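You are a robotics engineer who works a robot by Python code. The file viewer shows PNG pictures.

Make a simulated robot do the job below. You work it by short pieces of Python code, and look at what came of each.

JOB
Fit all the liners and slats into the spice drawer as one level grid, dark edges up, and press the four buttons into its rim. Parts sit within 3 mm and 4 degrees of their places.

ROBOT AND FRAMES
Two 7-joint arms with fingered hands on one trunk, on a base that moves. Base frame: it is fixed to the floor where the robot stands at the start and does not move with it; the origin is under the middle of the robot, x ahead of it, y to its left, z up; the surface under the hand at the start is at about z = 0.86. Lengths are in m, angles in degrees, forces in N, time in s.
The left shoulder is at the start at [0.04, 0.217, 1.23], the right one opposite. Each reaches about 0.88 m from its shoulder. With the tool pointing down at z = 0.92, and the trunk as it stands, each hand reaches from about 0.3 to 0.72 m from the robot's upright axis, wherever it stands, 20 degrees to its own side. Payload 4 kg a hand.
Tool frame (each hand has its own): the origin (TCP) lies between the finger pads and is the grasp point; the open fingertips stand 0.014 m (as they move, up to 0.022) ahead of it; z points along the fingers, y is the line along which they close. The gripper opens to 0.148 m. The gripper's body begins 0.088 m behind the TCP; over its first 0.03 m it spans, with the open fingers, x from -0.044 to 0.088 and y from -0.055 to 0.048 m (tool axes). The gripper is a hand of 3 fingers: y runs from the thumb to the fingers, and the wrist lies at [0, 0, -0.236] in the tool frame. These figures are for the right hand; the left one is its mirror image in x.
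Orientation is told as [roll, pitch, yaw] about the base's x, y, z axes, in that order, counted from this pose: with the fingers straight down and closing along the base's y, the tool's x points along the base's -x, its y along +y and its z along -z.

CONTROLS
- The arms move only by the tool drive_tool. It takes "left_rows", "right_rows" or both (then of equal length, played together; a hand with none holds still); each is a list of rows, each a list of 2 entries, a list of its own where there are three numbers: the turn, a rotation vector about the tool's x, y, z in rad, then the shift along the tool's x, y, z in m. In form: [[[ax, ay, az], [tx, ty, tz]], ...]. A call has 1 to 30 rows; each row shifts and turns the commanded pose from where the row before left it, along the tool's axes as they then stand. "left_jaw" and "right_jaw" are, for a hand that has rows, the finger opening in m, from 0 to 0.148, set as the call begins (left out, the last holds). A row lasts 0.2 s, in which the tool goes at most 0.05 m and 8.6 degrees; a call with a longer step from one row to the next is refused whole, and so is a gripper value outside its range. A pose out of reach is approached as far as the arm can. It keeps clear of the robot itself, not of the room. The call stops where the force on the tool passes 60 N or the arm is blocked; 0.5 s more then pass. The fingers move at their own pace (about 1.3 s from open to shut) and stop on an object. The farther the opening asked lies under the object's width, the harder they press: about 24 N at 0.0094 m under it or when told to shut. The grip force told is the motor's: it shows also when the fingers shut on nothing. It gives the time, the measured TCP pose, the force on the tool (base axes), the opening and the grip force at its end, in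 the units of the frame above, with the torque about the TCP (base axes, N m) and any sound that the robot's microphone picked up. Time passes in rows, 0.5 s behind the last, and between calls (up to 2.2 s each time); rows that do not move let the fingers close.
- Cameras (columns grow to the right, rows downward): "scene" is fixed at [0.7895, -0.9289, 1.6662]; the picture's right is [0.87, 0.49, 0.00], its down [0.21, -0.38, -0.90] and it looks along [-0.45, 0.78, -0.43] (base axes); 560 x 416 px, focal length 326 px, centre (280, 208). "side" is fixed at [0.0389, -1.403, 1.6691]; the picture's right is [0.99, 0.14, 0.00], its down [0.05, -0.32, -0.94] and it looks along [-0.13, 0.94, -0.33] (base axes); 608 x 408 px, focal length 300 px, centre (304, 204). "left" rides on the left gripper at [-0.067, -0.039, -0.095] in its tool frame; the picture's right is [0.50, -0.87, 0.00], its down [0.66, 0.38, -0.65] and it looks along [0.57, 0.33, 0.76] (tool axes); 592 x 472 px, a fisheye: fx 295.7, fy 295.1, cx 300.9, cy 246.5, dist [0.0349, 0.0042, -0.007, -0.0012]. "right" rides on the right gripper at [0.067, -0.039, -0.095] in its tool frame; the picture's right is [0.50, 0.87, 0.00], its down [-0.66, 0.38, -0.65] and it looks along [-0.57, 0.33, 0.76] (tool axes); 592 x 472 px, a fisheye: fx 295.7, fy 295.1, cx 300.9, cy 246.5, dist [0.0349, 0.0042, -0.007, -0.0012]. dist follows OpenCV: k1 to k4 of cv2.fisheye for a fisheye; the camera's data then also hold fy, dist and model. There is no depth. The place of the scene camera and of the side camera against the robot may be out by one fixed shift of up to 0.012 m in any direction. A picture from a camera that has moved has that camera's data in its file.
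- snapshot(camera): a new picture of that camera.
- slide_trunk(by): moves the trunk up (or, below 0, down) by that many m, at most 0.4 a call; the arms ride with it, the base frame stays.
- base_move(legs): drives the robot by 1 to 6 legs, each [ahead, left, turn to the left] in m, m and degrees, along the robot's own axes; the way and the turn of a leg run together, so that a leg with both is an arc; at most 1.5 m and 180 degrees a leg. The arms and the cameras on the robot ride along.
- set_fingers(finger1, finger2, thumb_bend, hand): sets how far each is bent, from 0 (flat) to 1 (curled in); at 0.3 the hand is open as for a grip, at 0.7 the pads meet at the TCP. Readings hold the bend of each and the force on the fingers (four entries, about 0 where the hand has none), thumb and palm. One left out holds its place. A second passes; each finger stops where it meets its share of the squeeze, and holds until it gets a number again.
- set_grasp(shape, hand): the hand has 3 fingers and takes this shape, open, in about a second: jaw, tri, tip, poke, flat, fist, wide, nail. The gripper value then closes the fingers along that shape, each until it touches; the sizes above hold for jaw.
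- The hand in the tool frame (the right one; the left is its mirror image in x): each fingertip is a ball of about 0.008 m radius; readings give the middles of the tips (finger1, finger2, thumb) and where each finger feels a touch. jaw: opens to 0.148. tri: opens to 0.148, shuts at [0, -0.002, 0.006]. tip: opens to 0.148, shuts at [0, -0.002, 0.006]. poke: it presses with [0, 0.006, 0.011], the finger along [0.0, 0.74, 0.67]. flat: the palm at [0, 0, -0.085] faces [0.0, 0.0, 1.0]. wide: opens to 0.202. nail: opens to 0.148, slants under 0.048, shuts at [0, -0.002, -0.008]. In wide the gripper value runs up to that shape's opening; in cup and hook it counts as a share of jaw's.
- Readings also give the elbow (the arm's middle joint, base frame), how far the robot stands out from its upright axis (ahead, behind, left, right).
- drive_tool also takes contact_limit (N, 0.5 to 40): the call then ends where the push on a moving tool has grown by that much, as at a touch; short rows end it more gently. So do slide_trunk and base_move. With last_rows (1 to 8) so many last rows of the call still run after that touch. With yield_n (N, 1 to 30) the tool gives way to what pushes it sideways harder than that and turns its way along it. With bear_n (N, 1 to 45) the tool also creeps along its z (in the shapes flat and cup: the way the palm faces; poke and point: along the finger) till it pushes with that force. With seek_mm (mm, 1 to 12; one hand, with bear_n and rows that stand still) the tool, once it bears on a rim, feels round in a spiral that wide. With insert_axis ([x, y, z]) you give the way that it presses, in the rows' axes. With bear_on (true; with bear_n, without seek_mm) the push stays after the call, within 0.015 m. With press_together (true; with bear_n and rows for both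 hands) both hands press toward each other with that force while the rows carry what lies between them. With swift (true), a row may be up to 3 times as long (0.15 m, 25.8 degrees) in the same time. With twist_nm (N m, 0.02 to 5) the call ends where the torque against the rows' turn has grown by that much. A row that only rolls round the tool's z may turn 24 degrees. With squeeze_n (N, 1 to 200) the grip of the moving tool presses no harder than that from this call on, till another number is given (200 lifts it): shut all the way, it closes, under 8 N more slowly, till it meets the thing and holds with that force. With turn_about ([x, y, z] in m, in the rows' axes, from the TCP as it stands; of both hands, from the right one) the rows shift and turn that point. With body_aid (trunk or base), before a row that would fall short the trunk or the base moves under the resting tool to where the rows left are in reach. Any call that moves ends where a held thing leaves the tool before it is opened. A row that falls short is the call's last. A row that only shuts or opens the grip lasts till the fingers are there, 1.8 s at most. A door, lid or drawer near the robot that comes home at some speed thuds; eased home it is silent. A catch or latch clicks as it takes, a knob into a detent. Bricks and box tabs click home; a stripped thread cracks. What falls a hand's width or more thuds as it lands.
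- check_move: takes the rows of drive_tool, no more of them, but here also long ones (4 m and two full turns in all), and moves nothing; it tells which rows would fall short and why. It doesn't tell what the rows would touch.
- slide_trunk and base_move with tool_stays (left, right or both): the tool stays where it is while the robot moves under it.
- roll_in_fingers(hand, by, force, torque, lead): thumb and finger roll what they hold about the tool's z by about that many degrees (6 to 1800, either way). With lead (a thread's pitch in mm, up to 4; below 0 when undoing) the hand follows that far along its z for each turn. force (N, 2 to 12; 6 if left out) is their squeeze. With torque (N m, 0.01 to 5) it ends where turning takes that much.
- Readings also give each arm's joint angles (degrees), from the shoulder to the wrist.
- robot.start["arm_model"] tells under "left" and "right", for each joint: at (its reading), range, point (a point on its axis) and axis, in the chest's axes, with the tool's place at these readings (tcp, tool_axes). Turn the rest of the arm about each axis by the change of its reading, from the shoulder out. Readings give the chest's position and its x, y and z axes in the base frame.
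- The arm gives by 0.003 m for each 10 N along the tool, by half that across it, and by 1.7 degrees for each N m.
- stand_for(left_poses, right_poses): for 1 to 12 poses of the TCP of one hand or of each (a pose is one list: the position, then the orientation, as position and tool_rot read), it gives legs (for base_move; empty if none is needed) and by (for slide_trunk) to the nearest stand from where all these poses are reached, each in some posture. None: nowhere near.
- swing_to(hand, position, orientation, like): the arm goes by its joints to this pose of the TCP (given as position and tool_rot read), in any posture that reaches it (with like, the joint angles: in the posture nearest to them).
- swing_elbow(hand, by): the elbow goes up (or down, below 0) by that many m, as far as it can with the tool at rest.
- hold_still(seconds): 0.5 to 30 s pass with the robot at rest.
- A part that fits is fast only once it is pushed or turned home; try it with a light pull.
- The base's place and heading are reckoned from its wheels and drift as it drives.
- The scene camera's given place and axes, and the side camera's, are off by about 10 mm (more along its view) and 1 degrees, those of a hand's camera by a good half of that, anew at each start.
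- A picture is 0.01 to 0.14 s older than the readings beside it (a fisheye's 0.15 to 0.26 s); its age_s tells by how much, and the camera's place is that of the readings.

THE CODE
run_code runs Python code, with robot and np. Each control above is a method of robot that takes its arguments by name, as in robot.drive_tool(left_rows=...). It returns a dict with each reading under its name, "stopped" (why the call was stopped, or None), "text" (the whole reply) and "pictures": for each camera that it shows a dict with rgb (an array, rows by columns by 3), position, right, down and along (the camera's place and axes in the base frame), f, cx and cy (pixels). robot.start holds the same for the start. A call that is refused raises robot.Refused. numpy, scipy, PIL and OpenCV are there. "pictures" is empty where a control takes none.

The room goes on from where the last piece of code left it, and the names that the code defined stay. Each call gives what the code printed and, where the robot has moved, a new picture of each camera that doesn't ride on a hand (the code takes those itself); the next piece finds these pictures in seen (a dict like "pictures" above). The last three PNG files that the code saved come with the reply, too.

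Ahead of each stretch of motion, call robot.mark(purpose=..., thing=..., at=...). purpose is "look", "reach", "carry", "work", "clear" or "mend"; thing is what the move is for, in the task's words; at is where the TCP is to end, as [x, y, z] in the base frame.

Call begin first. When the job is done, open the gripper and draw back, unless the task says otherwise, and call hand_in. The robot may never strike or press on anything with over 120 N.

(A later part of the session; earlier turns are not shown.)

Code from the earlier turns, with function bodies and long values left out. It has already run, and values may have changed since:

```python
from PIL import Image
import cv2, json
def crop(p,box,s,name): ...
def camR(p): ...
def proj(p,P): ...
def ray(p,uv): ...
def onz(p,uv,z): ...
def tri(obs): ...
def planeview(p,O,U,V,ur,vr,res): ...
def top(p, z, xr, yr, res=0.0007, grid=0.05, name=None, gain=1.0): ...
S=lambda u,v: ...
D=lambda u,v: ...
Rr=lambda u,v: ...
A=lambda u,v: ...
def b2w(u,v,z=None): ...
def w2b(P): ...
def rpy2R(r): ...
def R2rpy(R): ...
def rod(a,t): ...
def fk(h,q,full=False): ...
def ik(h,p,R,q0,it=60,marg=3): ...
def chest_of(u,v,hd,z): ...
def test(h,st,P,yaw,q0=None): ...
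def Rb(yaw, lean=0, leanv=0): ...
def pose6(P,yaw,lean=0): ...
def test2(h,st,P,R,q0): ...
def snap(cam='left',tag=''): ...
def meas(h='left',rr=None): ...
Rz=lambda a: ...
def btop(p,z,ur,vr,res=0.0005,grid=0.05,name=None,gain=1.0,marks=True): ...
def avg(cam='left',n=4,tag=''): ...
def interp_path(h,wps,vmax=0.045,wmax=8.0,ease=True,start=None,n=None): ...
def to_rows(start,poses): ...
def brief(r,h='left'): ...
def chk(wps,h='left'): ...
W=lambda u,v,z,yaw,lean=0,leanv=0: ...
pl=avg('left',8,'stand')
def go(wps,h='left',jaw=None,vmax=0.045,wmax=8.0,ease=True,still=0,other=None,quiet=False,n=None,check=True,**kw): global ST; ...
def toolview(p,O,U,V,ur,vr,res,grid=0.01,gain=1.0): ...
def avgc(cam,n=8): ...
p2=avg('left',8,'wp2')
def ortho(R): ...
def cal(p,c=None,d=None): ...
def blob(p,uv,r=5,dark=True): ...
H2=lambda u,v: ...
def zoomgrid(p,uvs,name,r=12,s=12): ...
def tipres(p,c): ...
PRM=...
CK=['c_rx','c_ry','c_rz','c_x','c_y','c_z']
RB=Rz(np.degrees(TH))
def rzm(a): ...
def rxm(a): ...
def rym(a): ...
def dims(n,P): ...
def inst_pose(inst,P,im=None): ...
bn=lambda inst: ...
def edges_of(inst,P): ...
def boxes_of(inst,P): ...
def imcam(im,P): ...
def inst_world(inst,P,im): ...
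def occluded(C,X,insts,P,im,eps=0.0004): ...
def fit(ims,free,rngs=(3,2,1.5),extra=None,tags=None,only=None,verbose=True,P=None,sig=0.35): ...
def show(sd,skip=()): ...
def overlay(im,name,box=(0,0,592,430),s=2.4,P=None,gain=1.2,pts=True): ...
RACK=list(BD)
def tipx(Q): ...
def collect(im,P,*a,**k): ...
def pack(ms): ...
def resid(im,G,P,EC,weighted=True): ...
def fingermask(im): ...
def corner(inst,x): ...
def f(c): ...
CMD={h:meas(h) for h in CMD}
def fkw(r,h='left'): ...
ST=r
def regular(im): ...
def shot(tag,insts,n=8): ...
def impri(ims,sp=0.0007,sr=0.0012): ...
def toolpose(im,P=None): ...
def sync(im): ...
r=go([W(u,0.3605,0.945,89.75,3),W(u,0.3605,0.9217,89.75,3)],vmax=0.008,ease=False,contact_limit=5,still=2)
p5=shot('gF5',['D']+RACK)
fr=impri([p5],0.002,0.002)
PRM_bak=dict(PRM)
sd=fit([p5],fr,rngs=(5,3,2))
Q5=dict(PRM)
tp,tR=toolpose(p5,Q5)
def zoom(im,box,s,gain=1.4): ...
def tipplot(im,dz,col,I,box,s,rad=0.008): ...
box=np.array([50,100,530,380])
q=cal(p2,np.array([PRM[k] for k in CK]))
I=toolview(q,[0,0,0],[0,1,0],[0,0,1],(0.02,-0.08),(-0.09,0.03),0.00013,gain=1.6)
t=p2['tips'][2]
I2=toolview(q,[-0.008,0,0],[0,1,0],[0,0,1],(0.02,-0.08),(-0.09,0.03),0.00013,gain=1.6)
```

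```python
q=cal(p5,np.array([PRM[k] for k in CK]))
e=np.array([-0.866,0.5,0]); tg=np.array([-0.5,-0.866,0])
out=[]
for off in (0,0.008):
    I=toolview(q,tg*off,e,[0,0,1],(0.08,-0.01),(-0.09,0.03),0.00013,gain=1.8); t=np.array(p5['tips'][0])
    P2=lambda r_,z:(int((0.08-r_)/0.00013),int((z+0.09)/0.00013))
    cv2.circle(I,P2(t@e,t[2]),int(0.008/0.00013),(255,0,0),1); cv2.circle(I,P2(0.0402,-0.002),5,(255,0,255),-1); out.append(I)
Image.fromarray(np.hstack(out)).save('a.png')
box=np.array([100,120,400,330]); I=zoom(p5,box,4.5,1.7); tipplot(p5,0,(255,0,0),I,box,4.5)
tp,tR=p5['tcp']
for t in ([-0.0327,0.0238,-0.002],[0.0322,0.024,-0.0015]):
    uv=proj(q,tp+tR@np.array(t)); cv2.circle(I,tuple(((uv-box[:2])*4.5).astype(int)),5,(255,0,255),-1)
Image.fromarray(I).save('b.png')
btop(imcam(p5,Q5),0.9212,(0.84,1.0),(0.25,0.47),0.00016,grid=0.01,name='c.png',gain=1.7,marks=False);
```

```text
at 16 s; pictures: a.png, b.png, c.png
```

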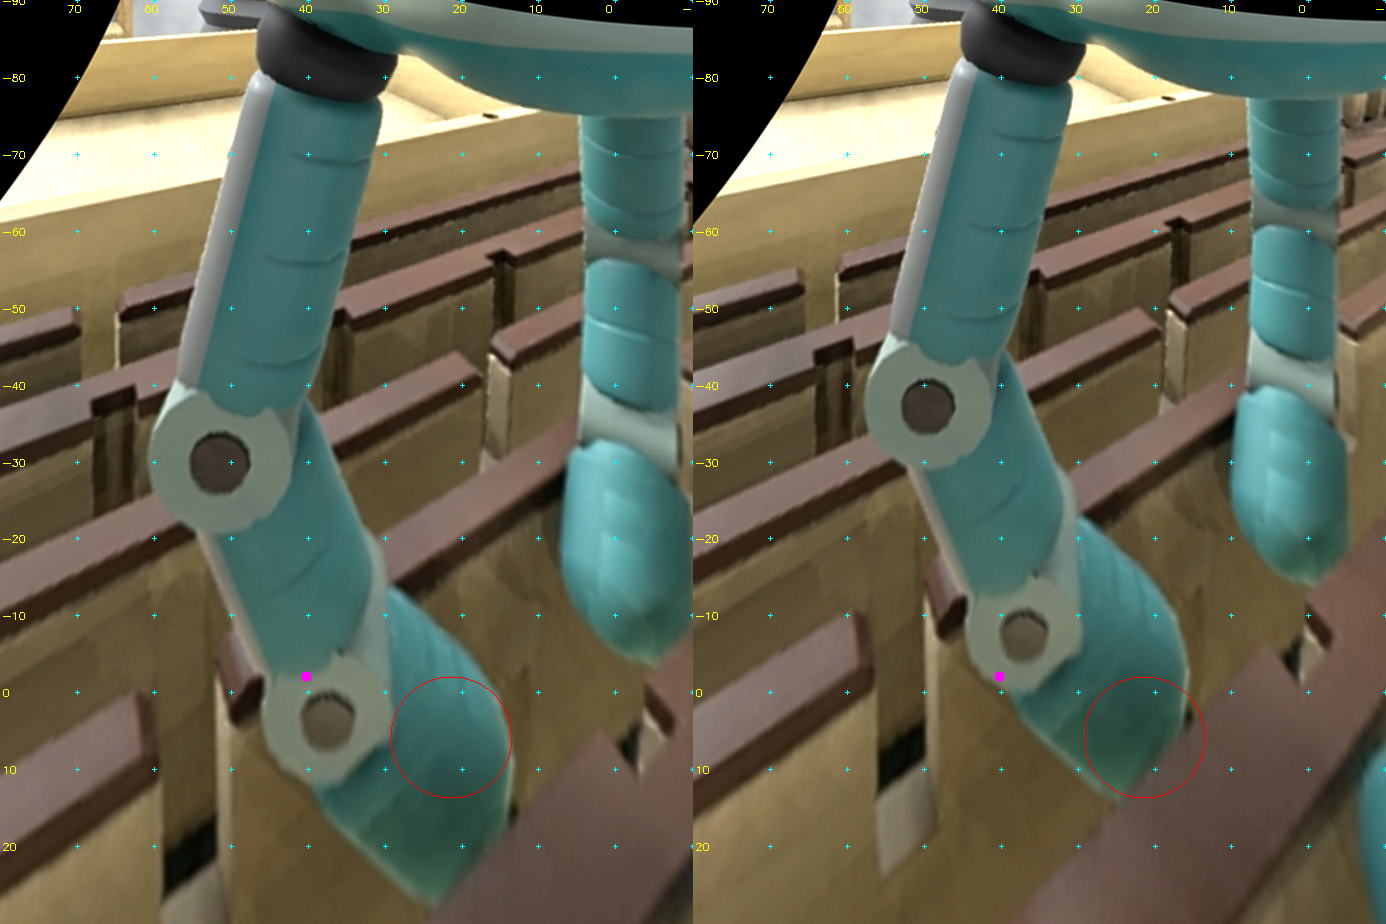

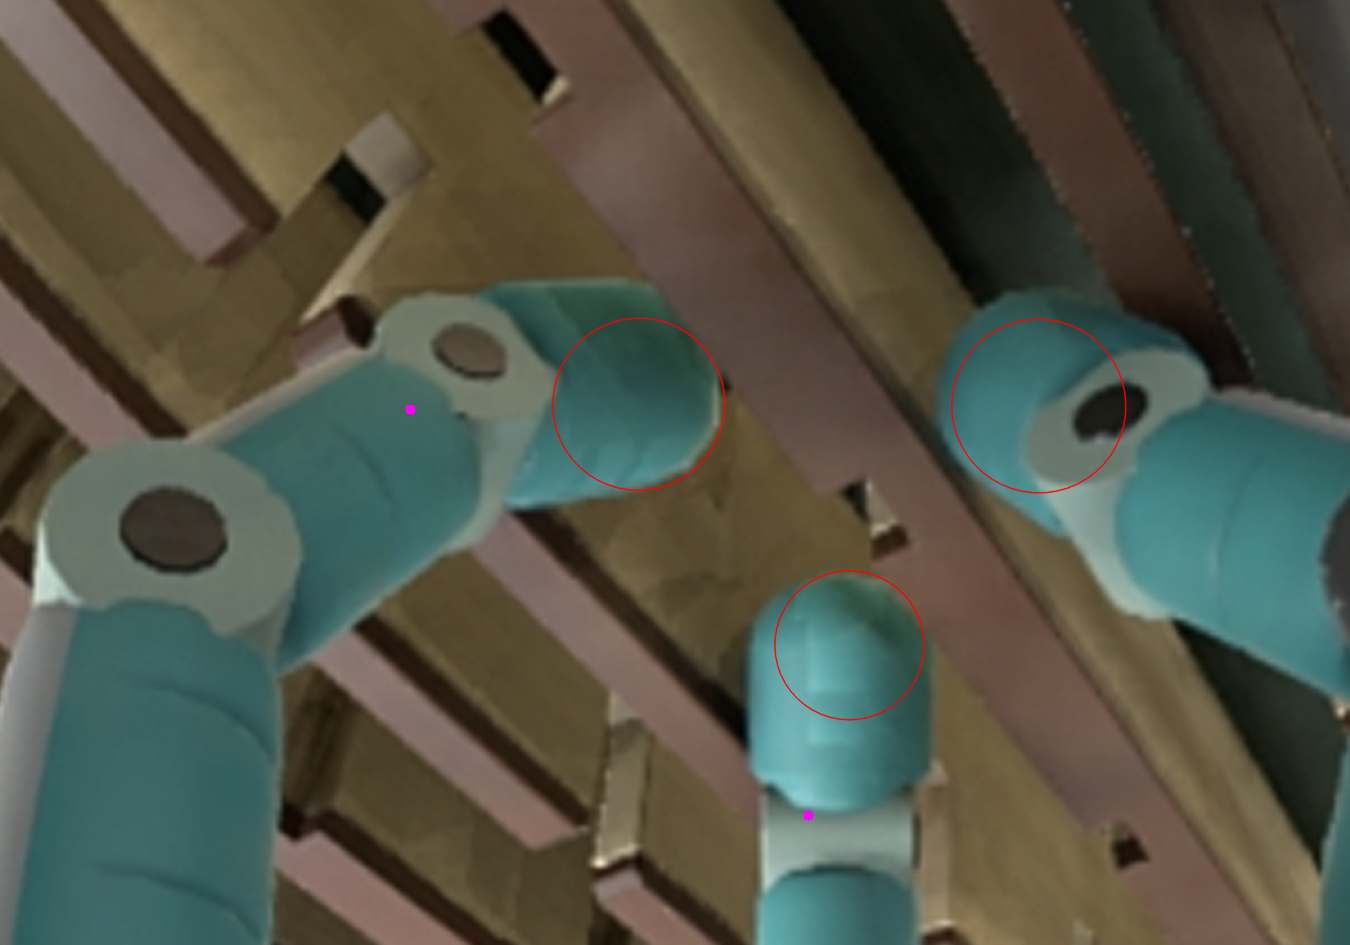

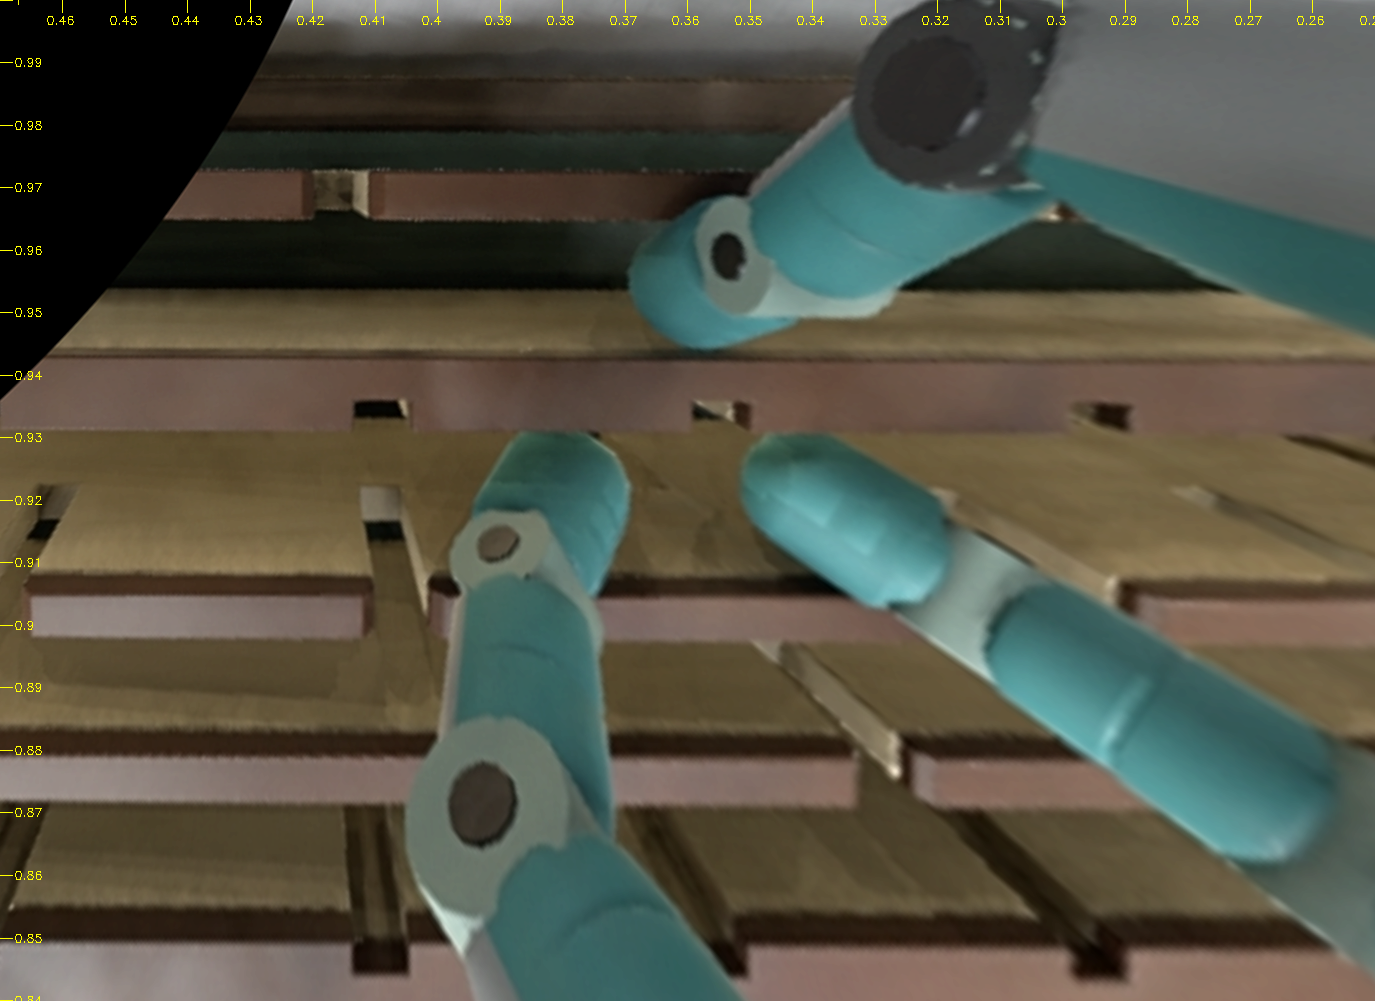

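```python
CMD['left']=toolpose(p5,Q5)
r=go([W(0.9343,0.3592,0.9222,89.75,2)],n=3,ease=False,jaw=0.0238,contact_limit=8,still=2)
print(r.get('left_touch'),r['left_fingertips'],r.get('left_mean force'))
```

```text
t 17.5 stop=None  uvz [0.9347 0.3598 0.9214] rpy [-2.4  0.3 89.8]  err mm [ 0.4  0.6 -0.8] deg [-0.31 -0.4   0.05]
   F [-0.3 -0.6  0.9] M [-0.02 -0.01  0.02] w 0.0243 gf 0.0 ff [0.7, 0.6, 0.0, 0.0, 0.5, 0.1] q [91.1, 70.2, -113.5, 43.0, -97.8, 86.2, -20.8] chest z 1.2323
   >> left joints allow a turn about the tool's z of: [150.0, -190.0]
[[-0.0311, 0.0255, -0.0061], [0.031, 0.026, -0.0059], [0.0, -0.0342, -0.0034]] [[-0.0174, 0.01, 0.0067], [0.0163, 0.0104, 0.0061], [-0.0003, -0.0182, 0.0059]] [0.5, 0.04, 1.19]
at 18 s; pictures: scene, side
```

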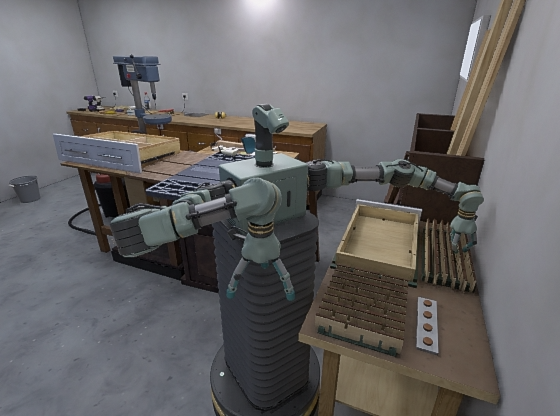

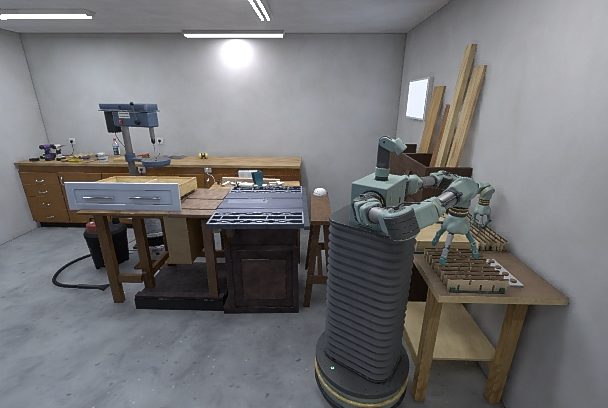

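```python
p6=shot('gF5b',['D']+RACK)
def grip(jaw,rows=3,**kw):
    global ST
    r=robot.drive_tool(left_rows=[[[0,0,0],[0,0,0]]]*rows,left_jaw=jaw,**kw); ST=r; brief(r); print('   tips',r['left_fingertips'],'touch',r.get('left_touch'),'mean F',np.round(RB.T@np.array(r.get('left_mean force',[0,0,0])),2)); return r
r=grip(0.0,2)
p7=shot('gF5c',['D']+RACK)
Image.fromarray(zoom(p7,np.array([0,0,592,430]),2.3,1.6)).save('a.png')
P_=dict(PRM); 
for im in (p6,p7): P_.update({'i_%s_%d'%(im['tag'],i):Q5['i_gF5_%d'%i]*(i<3) for i in range(6)})
a=btop(imcam(p6,P_),0.9212,(0.88,1.0),(0.25,0.47),0.0002,grid=0.01,gain=1.7,marks=False); b=btop(imcam(p7,P_),0.9212,(0.88,1.0),(0.25,0.47),0.0002,grid=0.01,gain=1.7,marks=False)
Image.fromarray(np.vstack([a,b])).save('b.png'); print(w2b(p6['tcp'][0]),w2b(p7['tcp'][0]))
```

```text
t 18.7 stop=None  uvz [0.9345 0.3603 0.9212] rpy [-2.4  0.3 89.8]  err mm [ 0.2  1.1 -1. ] deg [-0.31 -0.4   0.05]
   F [-0.2  0.3  0.1] M [-0.02  0.02  0.01] w 0.0141 gf 16.5 ff [2.2, 0.0, 0.0, 0.1, 1.5, 0.0] q [91.1, 70.2, -113.5, 43.0, -97.8, 86.1, -20.8] chest z 1.2323
   >> left joints allow a turn about the tool's z of: [150.0, -190.0]
   tips [[-0.0077, 0.0056, 0.0067], [0.014, 0.0076, 0.006], [0.0, -0.0196, 0.0067]] touch [[-0.0065, -0.0015, 0.0078], None, [-0.0003, -0.0138, 0.0051]] mean F [-0.23  0.09  0.21]
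[0.9355 0.3602 0.9214] [0.9352 0.3607 0.9212]
at 19 s; pictures: scene, side, a.png, b.png
```

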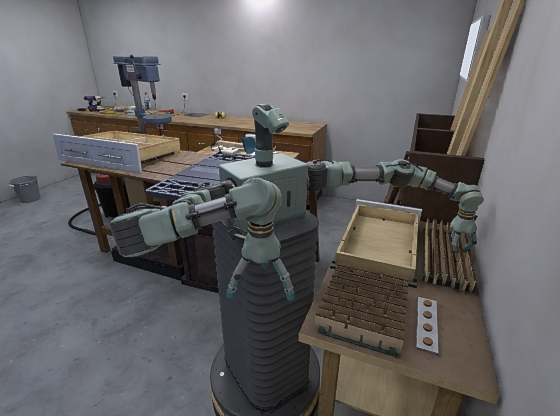

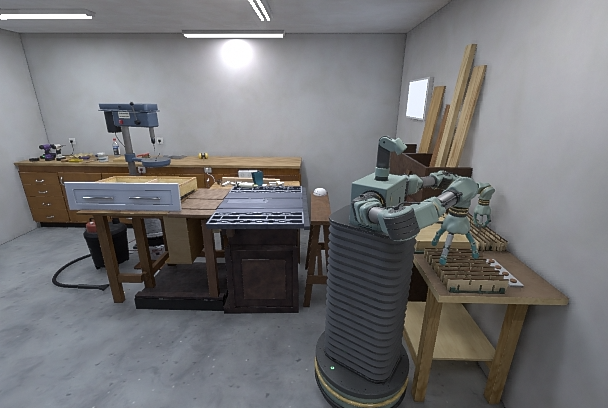

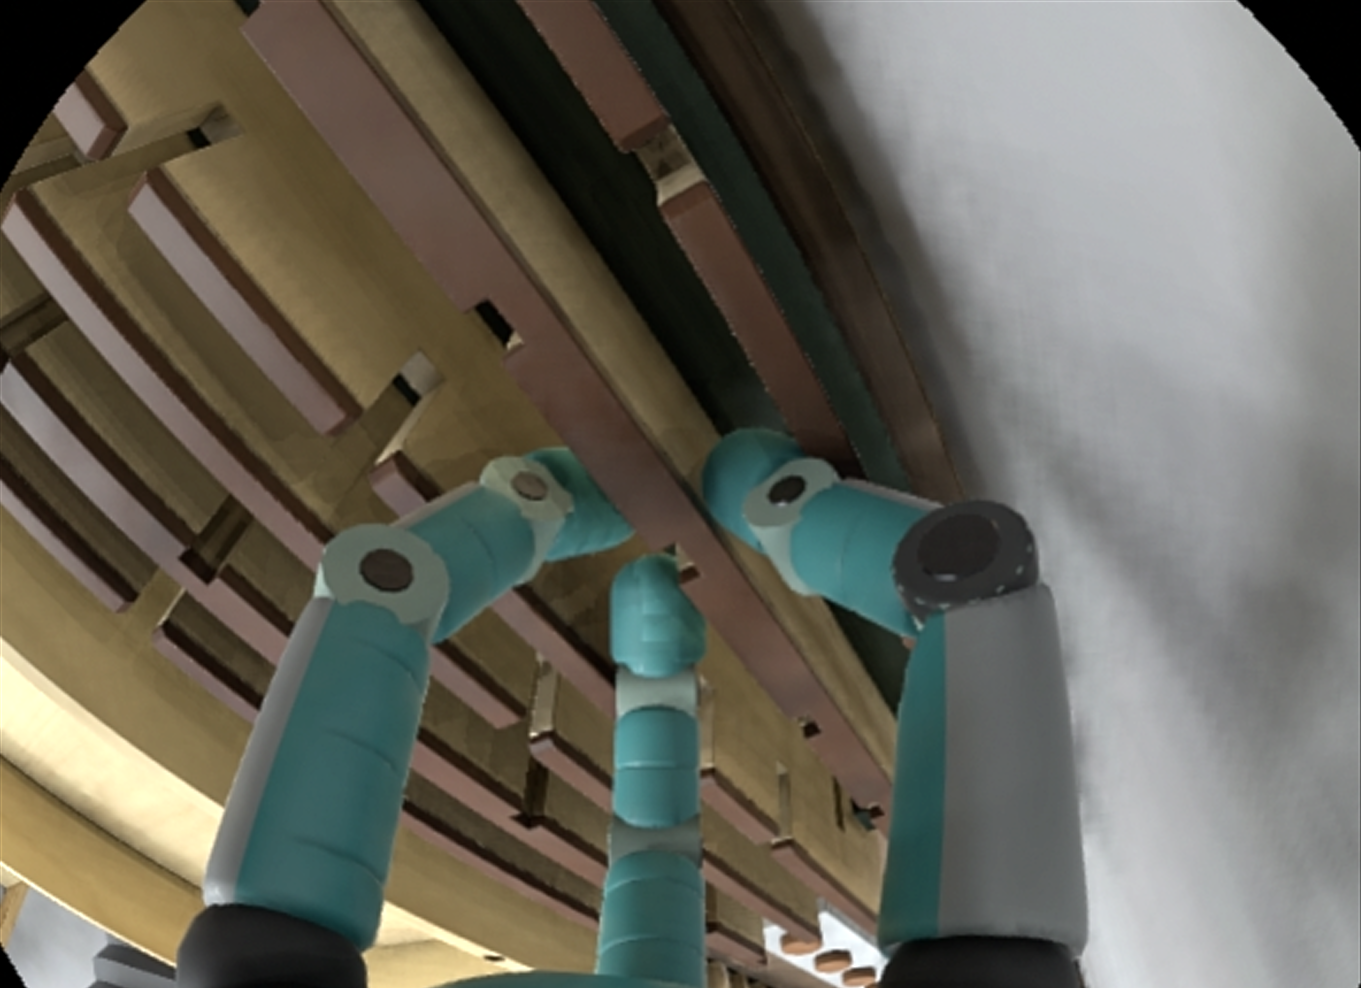

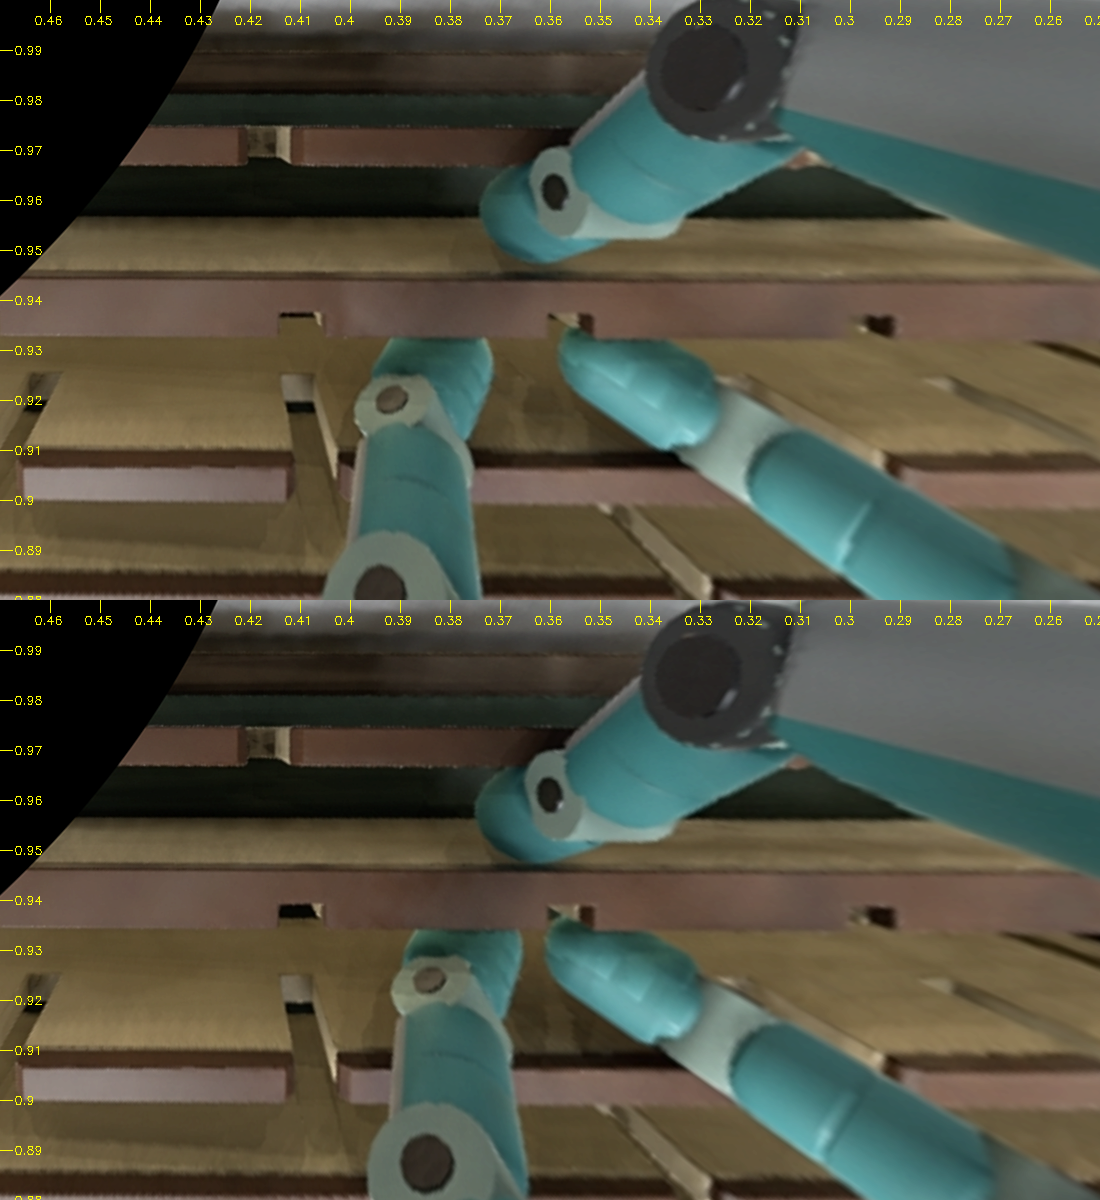

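```python
print(r['text'].split('right_position')[0])
r=grip(0.0,4); print(r['left_bend'])
```

```text
time_s: 18.7
left_position: [0.8844, 0.47, 0.9212]
left_tool_rot: [-2.4, 0.3, 96.7]
left_force: [-0.2, 0.3, 0.1]
left_mean force: [-0.24, 0.06, 0.21]
left_torque: [-0.02, 0.02, 0.01]
left_grip_width: 0.0141
left_gripper_force: 16.5
left_shape: jaw
left_bend: [0.69, 0.65, 0.64]
left_finger forces: [2.2, 0.0, 0.0, 0.1, 1.5, 0.0]
left_fingertips: [[-0.0077, 0.0056, 0.0067], [0.014, 0.0076, 0.006], [0.0, -0.0196, 0.0067]]
left_touch: [[-0.0065, -0.0015, 0.0078], -, [-0.0003, -0.0138, 0.0051]]
left_joint angles: [91.1, 70.2, -113.5, 43.0, -97.8, 86.1, -20.8]
left_elbow: [0.5983, 0.4301, 1.2211]

t 20.4 stop=None  uvz [0.9346 0.3597 0.9214] rpy [-2.3  0.4 89.7]  err mm [ 0.3  0.5 -0.8] deg [-0.41 -0.3  -0.05]
   F [-1.9  0.4 -0.4] M [ 0.03  0.03 -0.01] w 0.0137 gf 24.1 ff [0.1, 0.1, 0.1, 0.1, 21.5, 0.0] q [91.2, 70.2, -113.6, 43.2, -98.0, 86.3, -20.8] chest z 1.2323
   >> left joints allow a turn about the tool's z of: [150.0, -190.0]
   tips [[-0.0015, 0.0051, 0.0039], [0.008, 0.0063, 0.0026], [0.0002, -0.0174, 0.0043]] touch [None, None, [0.0, -0.0119, 0.0045]] mean F [-0.94  0.29 -0.18]
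[0.72, 0.7, 0.64]
at 20 s; pictures: scene, side
```

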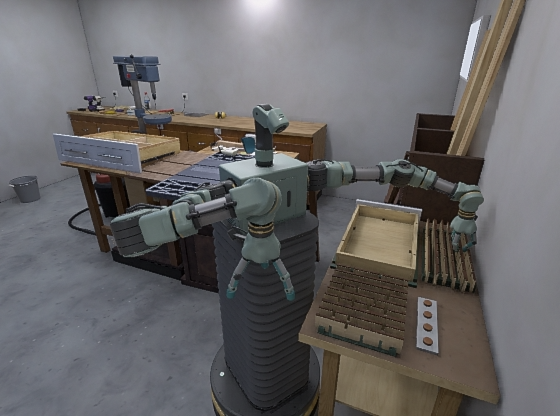

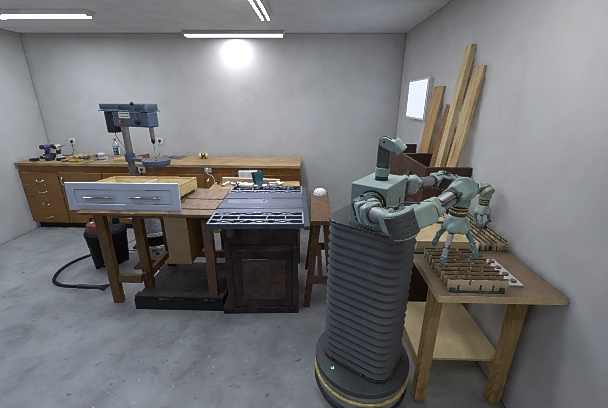

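```python
p8=shot('gF5d',['D']+RACK)
Image.fromarray(zoom(p8,np.array([0,0,592,430]),2.3,1.6)).save('a.png')
box=np.array([170,130,410,320]); I=zoom(p8,box,5.5,1.7); tipplot(p8,0,(255,0,0),I,box,5.5); Image.fromarray(I).save('b.png')
print(r['text'].split('right_position')[0])
```

```text
time_s: 20.4
left_position: [0.8846, 0.4694, 0.9214]
left_tool_rot: [-2.3, 0.4, 96.6]
left_force: [-1.9, 0.2, -0.4]
left_mean force: [-0.97, 0.17, -0.18]
left_torque: [0.03, 0.03, -0.01]
left_grip_width: 0.0137
left_gripper_force: 24.1
left_shape: jaw
left_bend: [0.72, 0.7, 0.64]
left_finger forces: [0.1, 0.1, 0.1, 0.1, 21.5, 0.0]
left_fingertips: [[-0.0015, 0.0051, 0.0039], [0.008, 0.0063, 0.0026], [0.0002, -0.0174, 0.0043]]
left_touch: [-, -, [0.0, -0.0119, 0.0045]]
left_joint angles: [91.2, 70.2, -113.6, 43.2, -98.0, 86.3, -20.8]
left_elbow: [0.5983, 0.4301, 1.2211]
at 20 s; pictures: a.png, b.png
```

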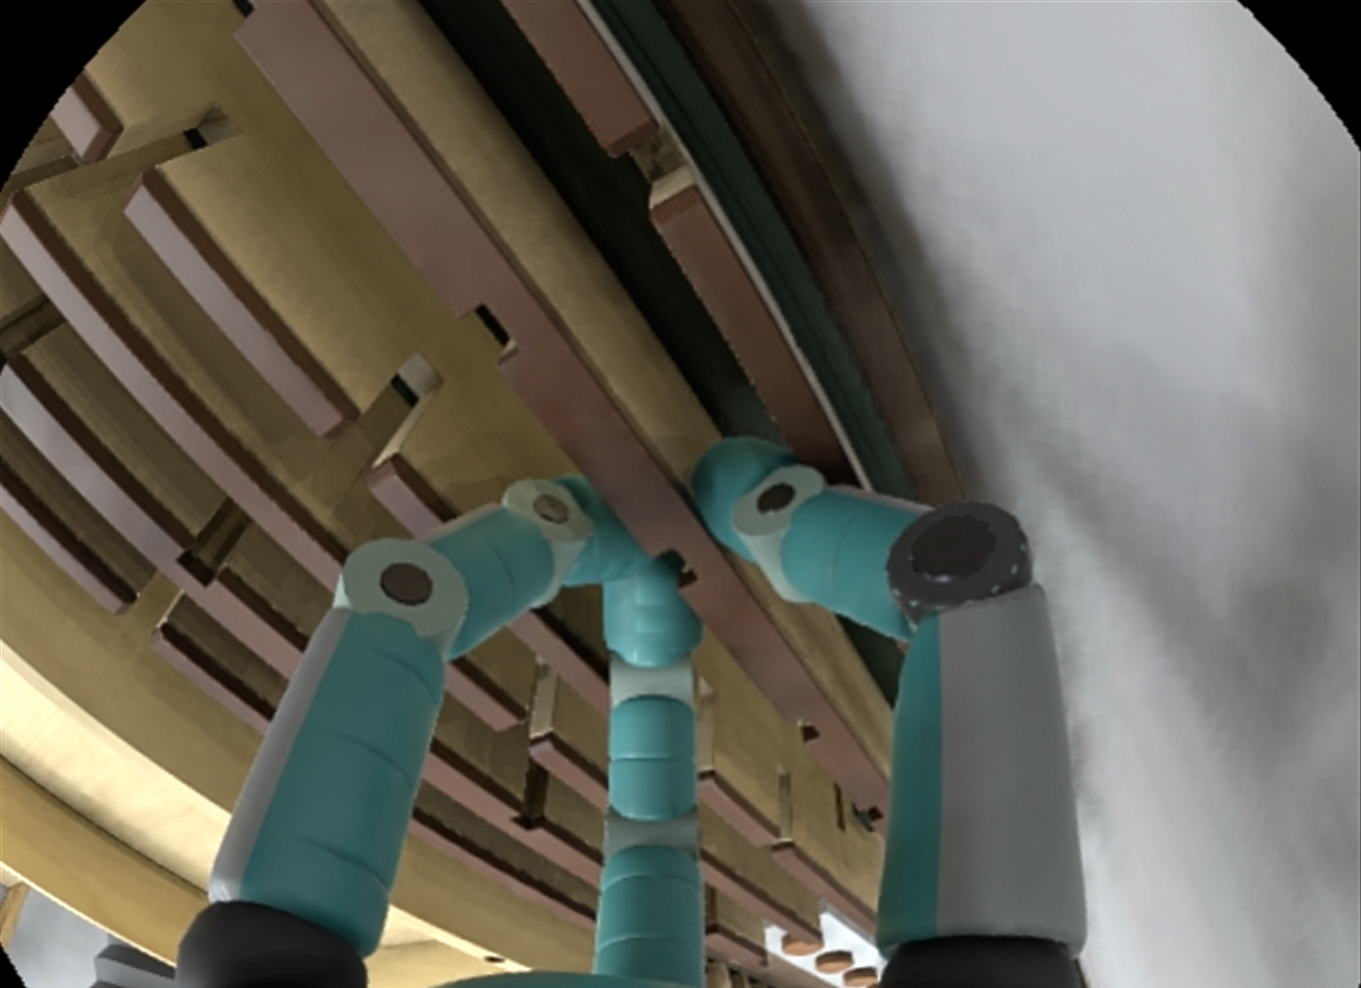

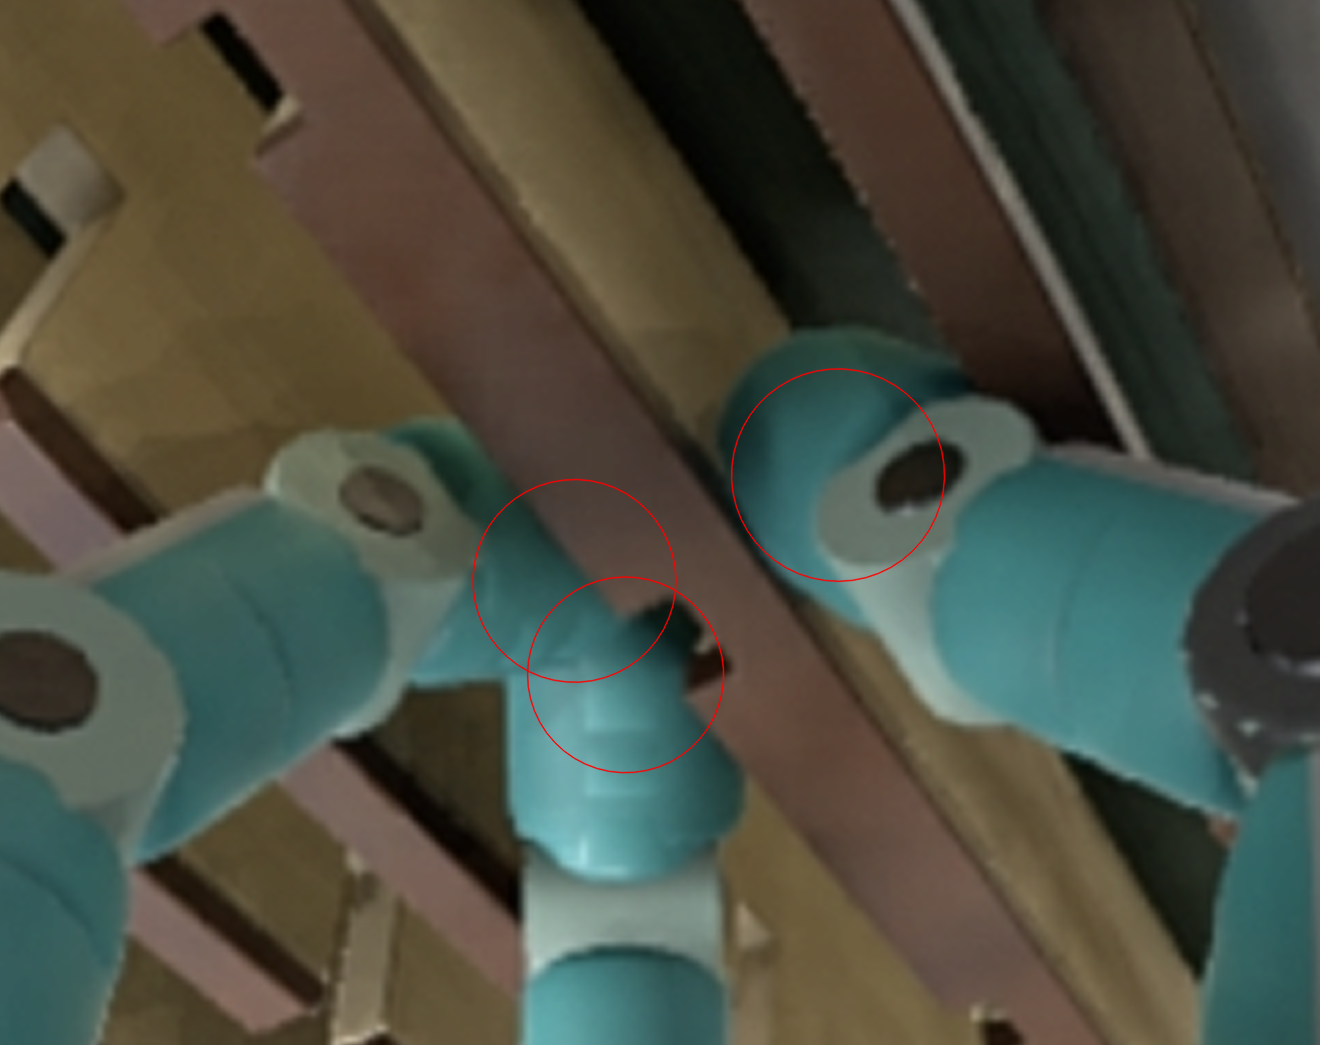

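```python
def fingers(f1,f2,th):
    global ST
    kw={k:v for k,v in dict(finger1=f1,finger2=f2,thumb_bend=th).items() if v is not None}
    r=robot.set_fingers(hand='left',**kw); ST=r; brief(r); print('   bend',r['left_bend'],'tips',r['left_fingertips'],'touch',r.get('left_touch')); return r
r=fingers(0.65,0.65,0.75)
p9=shot('gF5e',['D']+RACK)
Image.fromarray(zoom(p9,np.array([0,0,592,430]),2.3,1.6)).save('a.png')
```

```text
t 21.7 stop=None  uvz [0.934  0.3599 0.9248] rpy [-2.6  0.2 90. ]  err mm [-0.3  0.7  2.6] deg [-0.21 -0.6   0.25]
   F [ 1.4 -0.6  4.4] M [ 0.06 -0.08  0.02] w 0.0175 gf 13.7 ff [6.6, 5.9, 0.0, 0.0, 14.0, 0.0] q [91.6, 70.3, -113.5, 43.2, -98.2, 86.3, -20.6] chest z 1.231
   bend [0.6, 0.61, 0.7] tips [[-0.0229, 0.0088, 0.0087], [0.0204, 0.0092, 0.0082], [-0.0001, -0.0137, 0.009]] touch [[-0.0226, 0.0032, 0.0089], [0.0214, 0.0033, 0.0081], [-0.0004, -0.0077, 0.0095]]
at 22 s; pictures: scene, side, a.png
```

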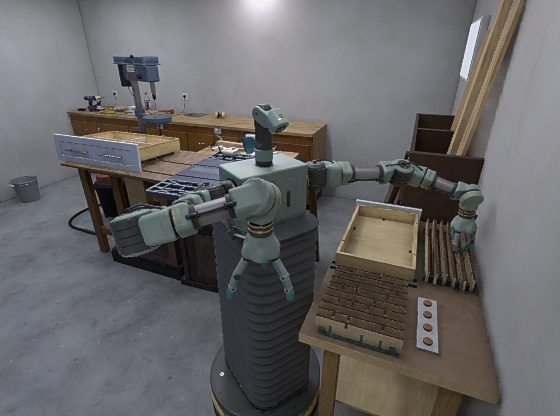

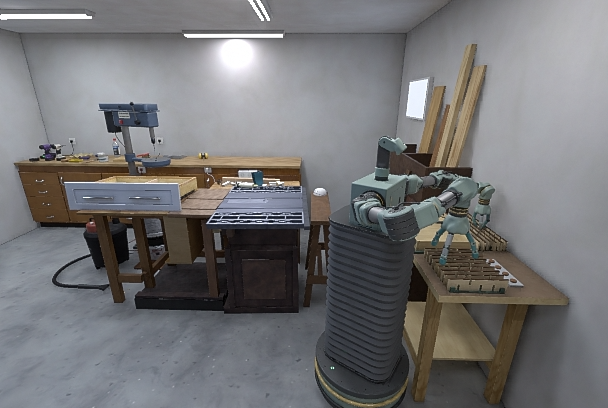

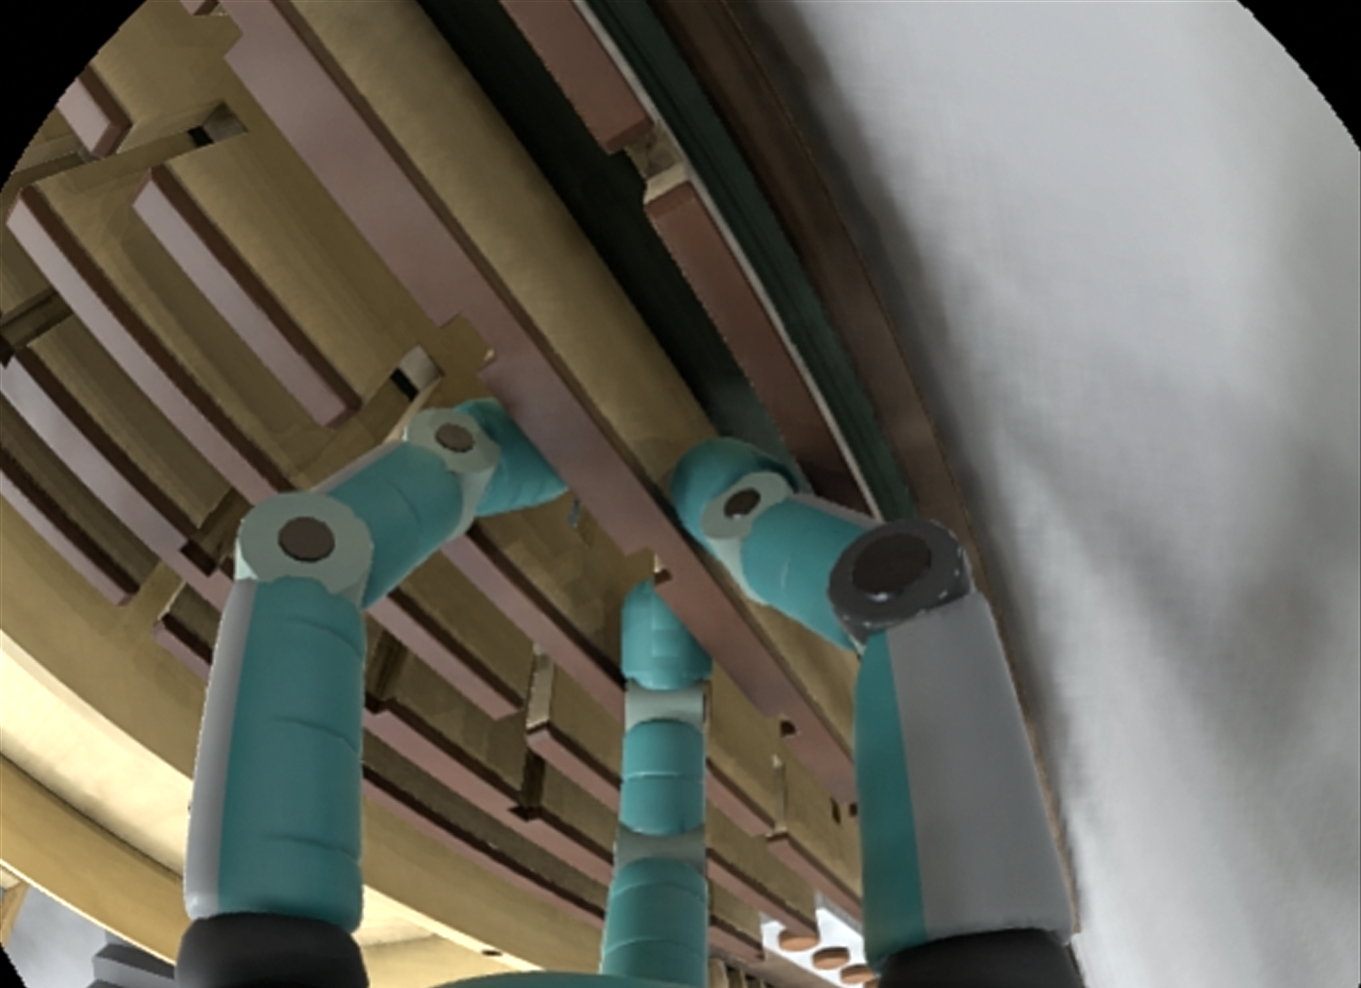

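```python
robot.mark(purpose='carry',thing='long liner',at=list(b2w(0.742,0.362,0.945)))
r=go([W(0.934,0.3595,0.965,89.75,2)],vmax=0.008,still=0)
print(r['left_fingertips'],r.get('left_touch'))
if min(r['left_finger forces'][i] for i in (0,1,4))>2:
    r=go([W(0.93,0.3595,1.003,89.75,1),W(0.90,0.3595,1.008,89.75,0),W(0.735,0.361,1.005,89.65,0)],vmax=0.025,still=2)
    print(r['left_fingertips'],r.get('left_touch'),r.get('left_mean force'))
p10=shot('cF5',['D']+[n for n in RACK if n!='F5'])
Image.fromarray(zoom(p10,np.array([0,0,592,430]),2.3,1.2)).save('a.png')
```

```text
t 24.1 stop=None  uvz [0.9348 0.3605 0.9643] rpy [-2.3  0.2 89.8]  err mm [ 0.8  1.  -0.7] deg [-0.21 -0.3   0.05]
   F [ 0.2  1.  -1.1] M [-0.02  0.    0.  ] w 0.0176 gf 12.5 ff [5.6, 6.4, 0.0, 0.0, 12.0, 0.1] q [99.4, 72.0, -115.0, 46.1, -104.4, 93.1, -21.6] chest z 1.2316
   >> left joints allow a turn about the tool's z of: [150.0, -190.0]
[[-0.0229, 0.0088, 0.0087], [0.0199, 0.0089, 0.008], [0.0003, -0.0134, 0.0102]] [[-0.0229, 0.0031, 0.0092], [0.0198, 0.0033, 0.008], [0.0003, -0.0091, 0.0101]]
t 26.9 stop=None  uvz [0.7337 0.3611 1.0036] rpy [-0.4  0.3 89.8]  err mm [-1.3  0.1 -1.4] deg [-0.3  -0.4   0.15]
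   F [ 1.1  0.4 -1.7] M [-0.04 -0.02  0.01] w 0.0175 gf 11.4 ff [5.6, 6.5, 0.0, 0.0, 12.2, 0.0] q [116.1, 105.9, -105.5, 105.9, -138.3, 125.5, -9.9] chest z 1.2276
   >> left joints allow a turn about the tool's z of: [170.0, -200.0]
[[-0.0227, 0.0079, 0.0085], [0.0198, 0.009, 0.0077], [0.0003, -0.0134, 0.0102]] [[-0.0234, 0.0024, 0.0095], [0.0194, 0.0027, 0.0078], [-0.0001, -0.0091, 0.0105]] [-0.45, 0.4, -1.95]
at 27 s; pictures: scene, side, a.png
```

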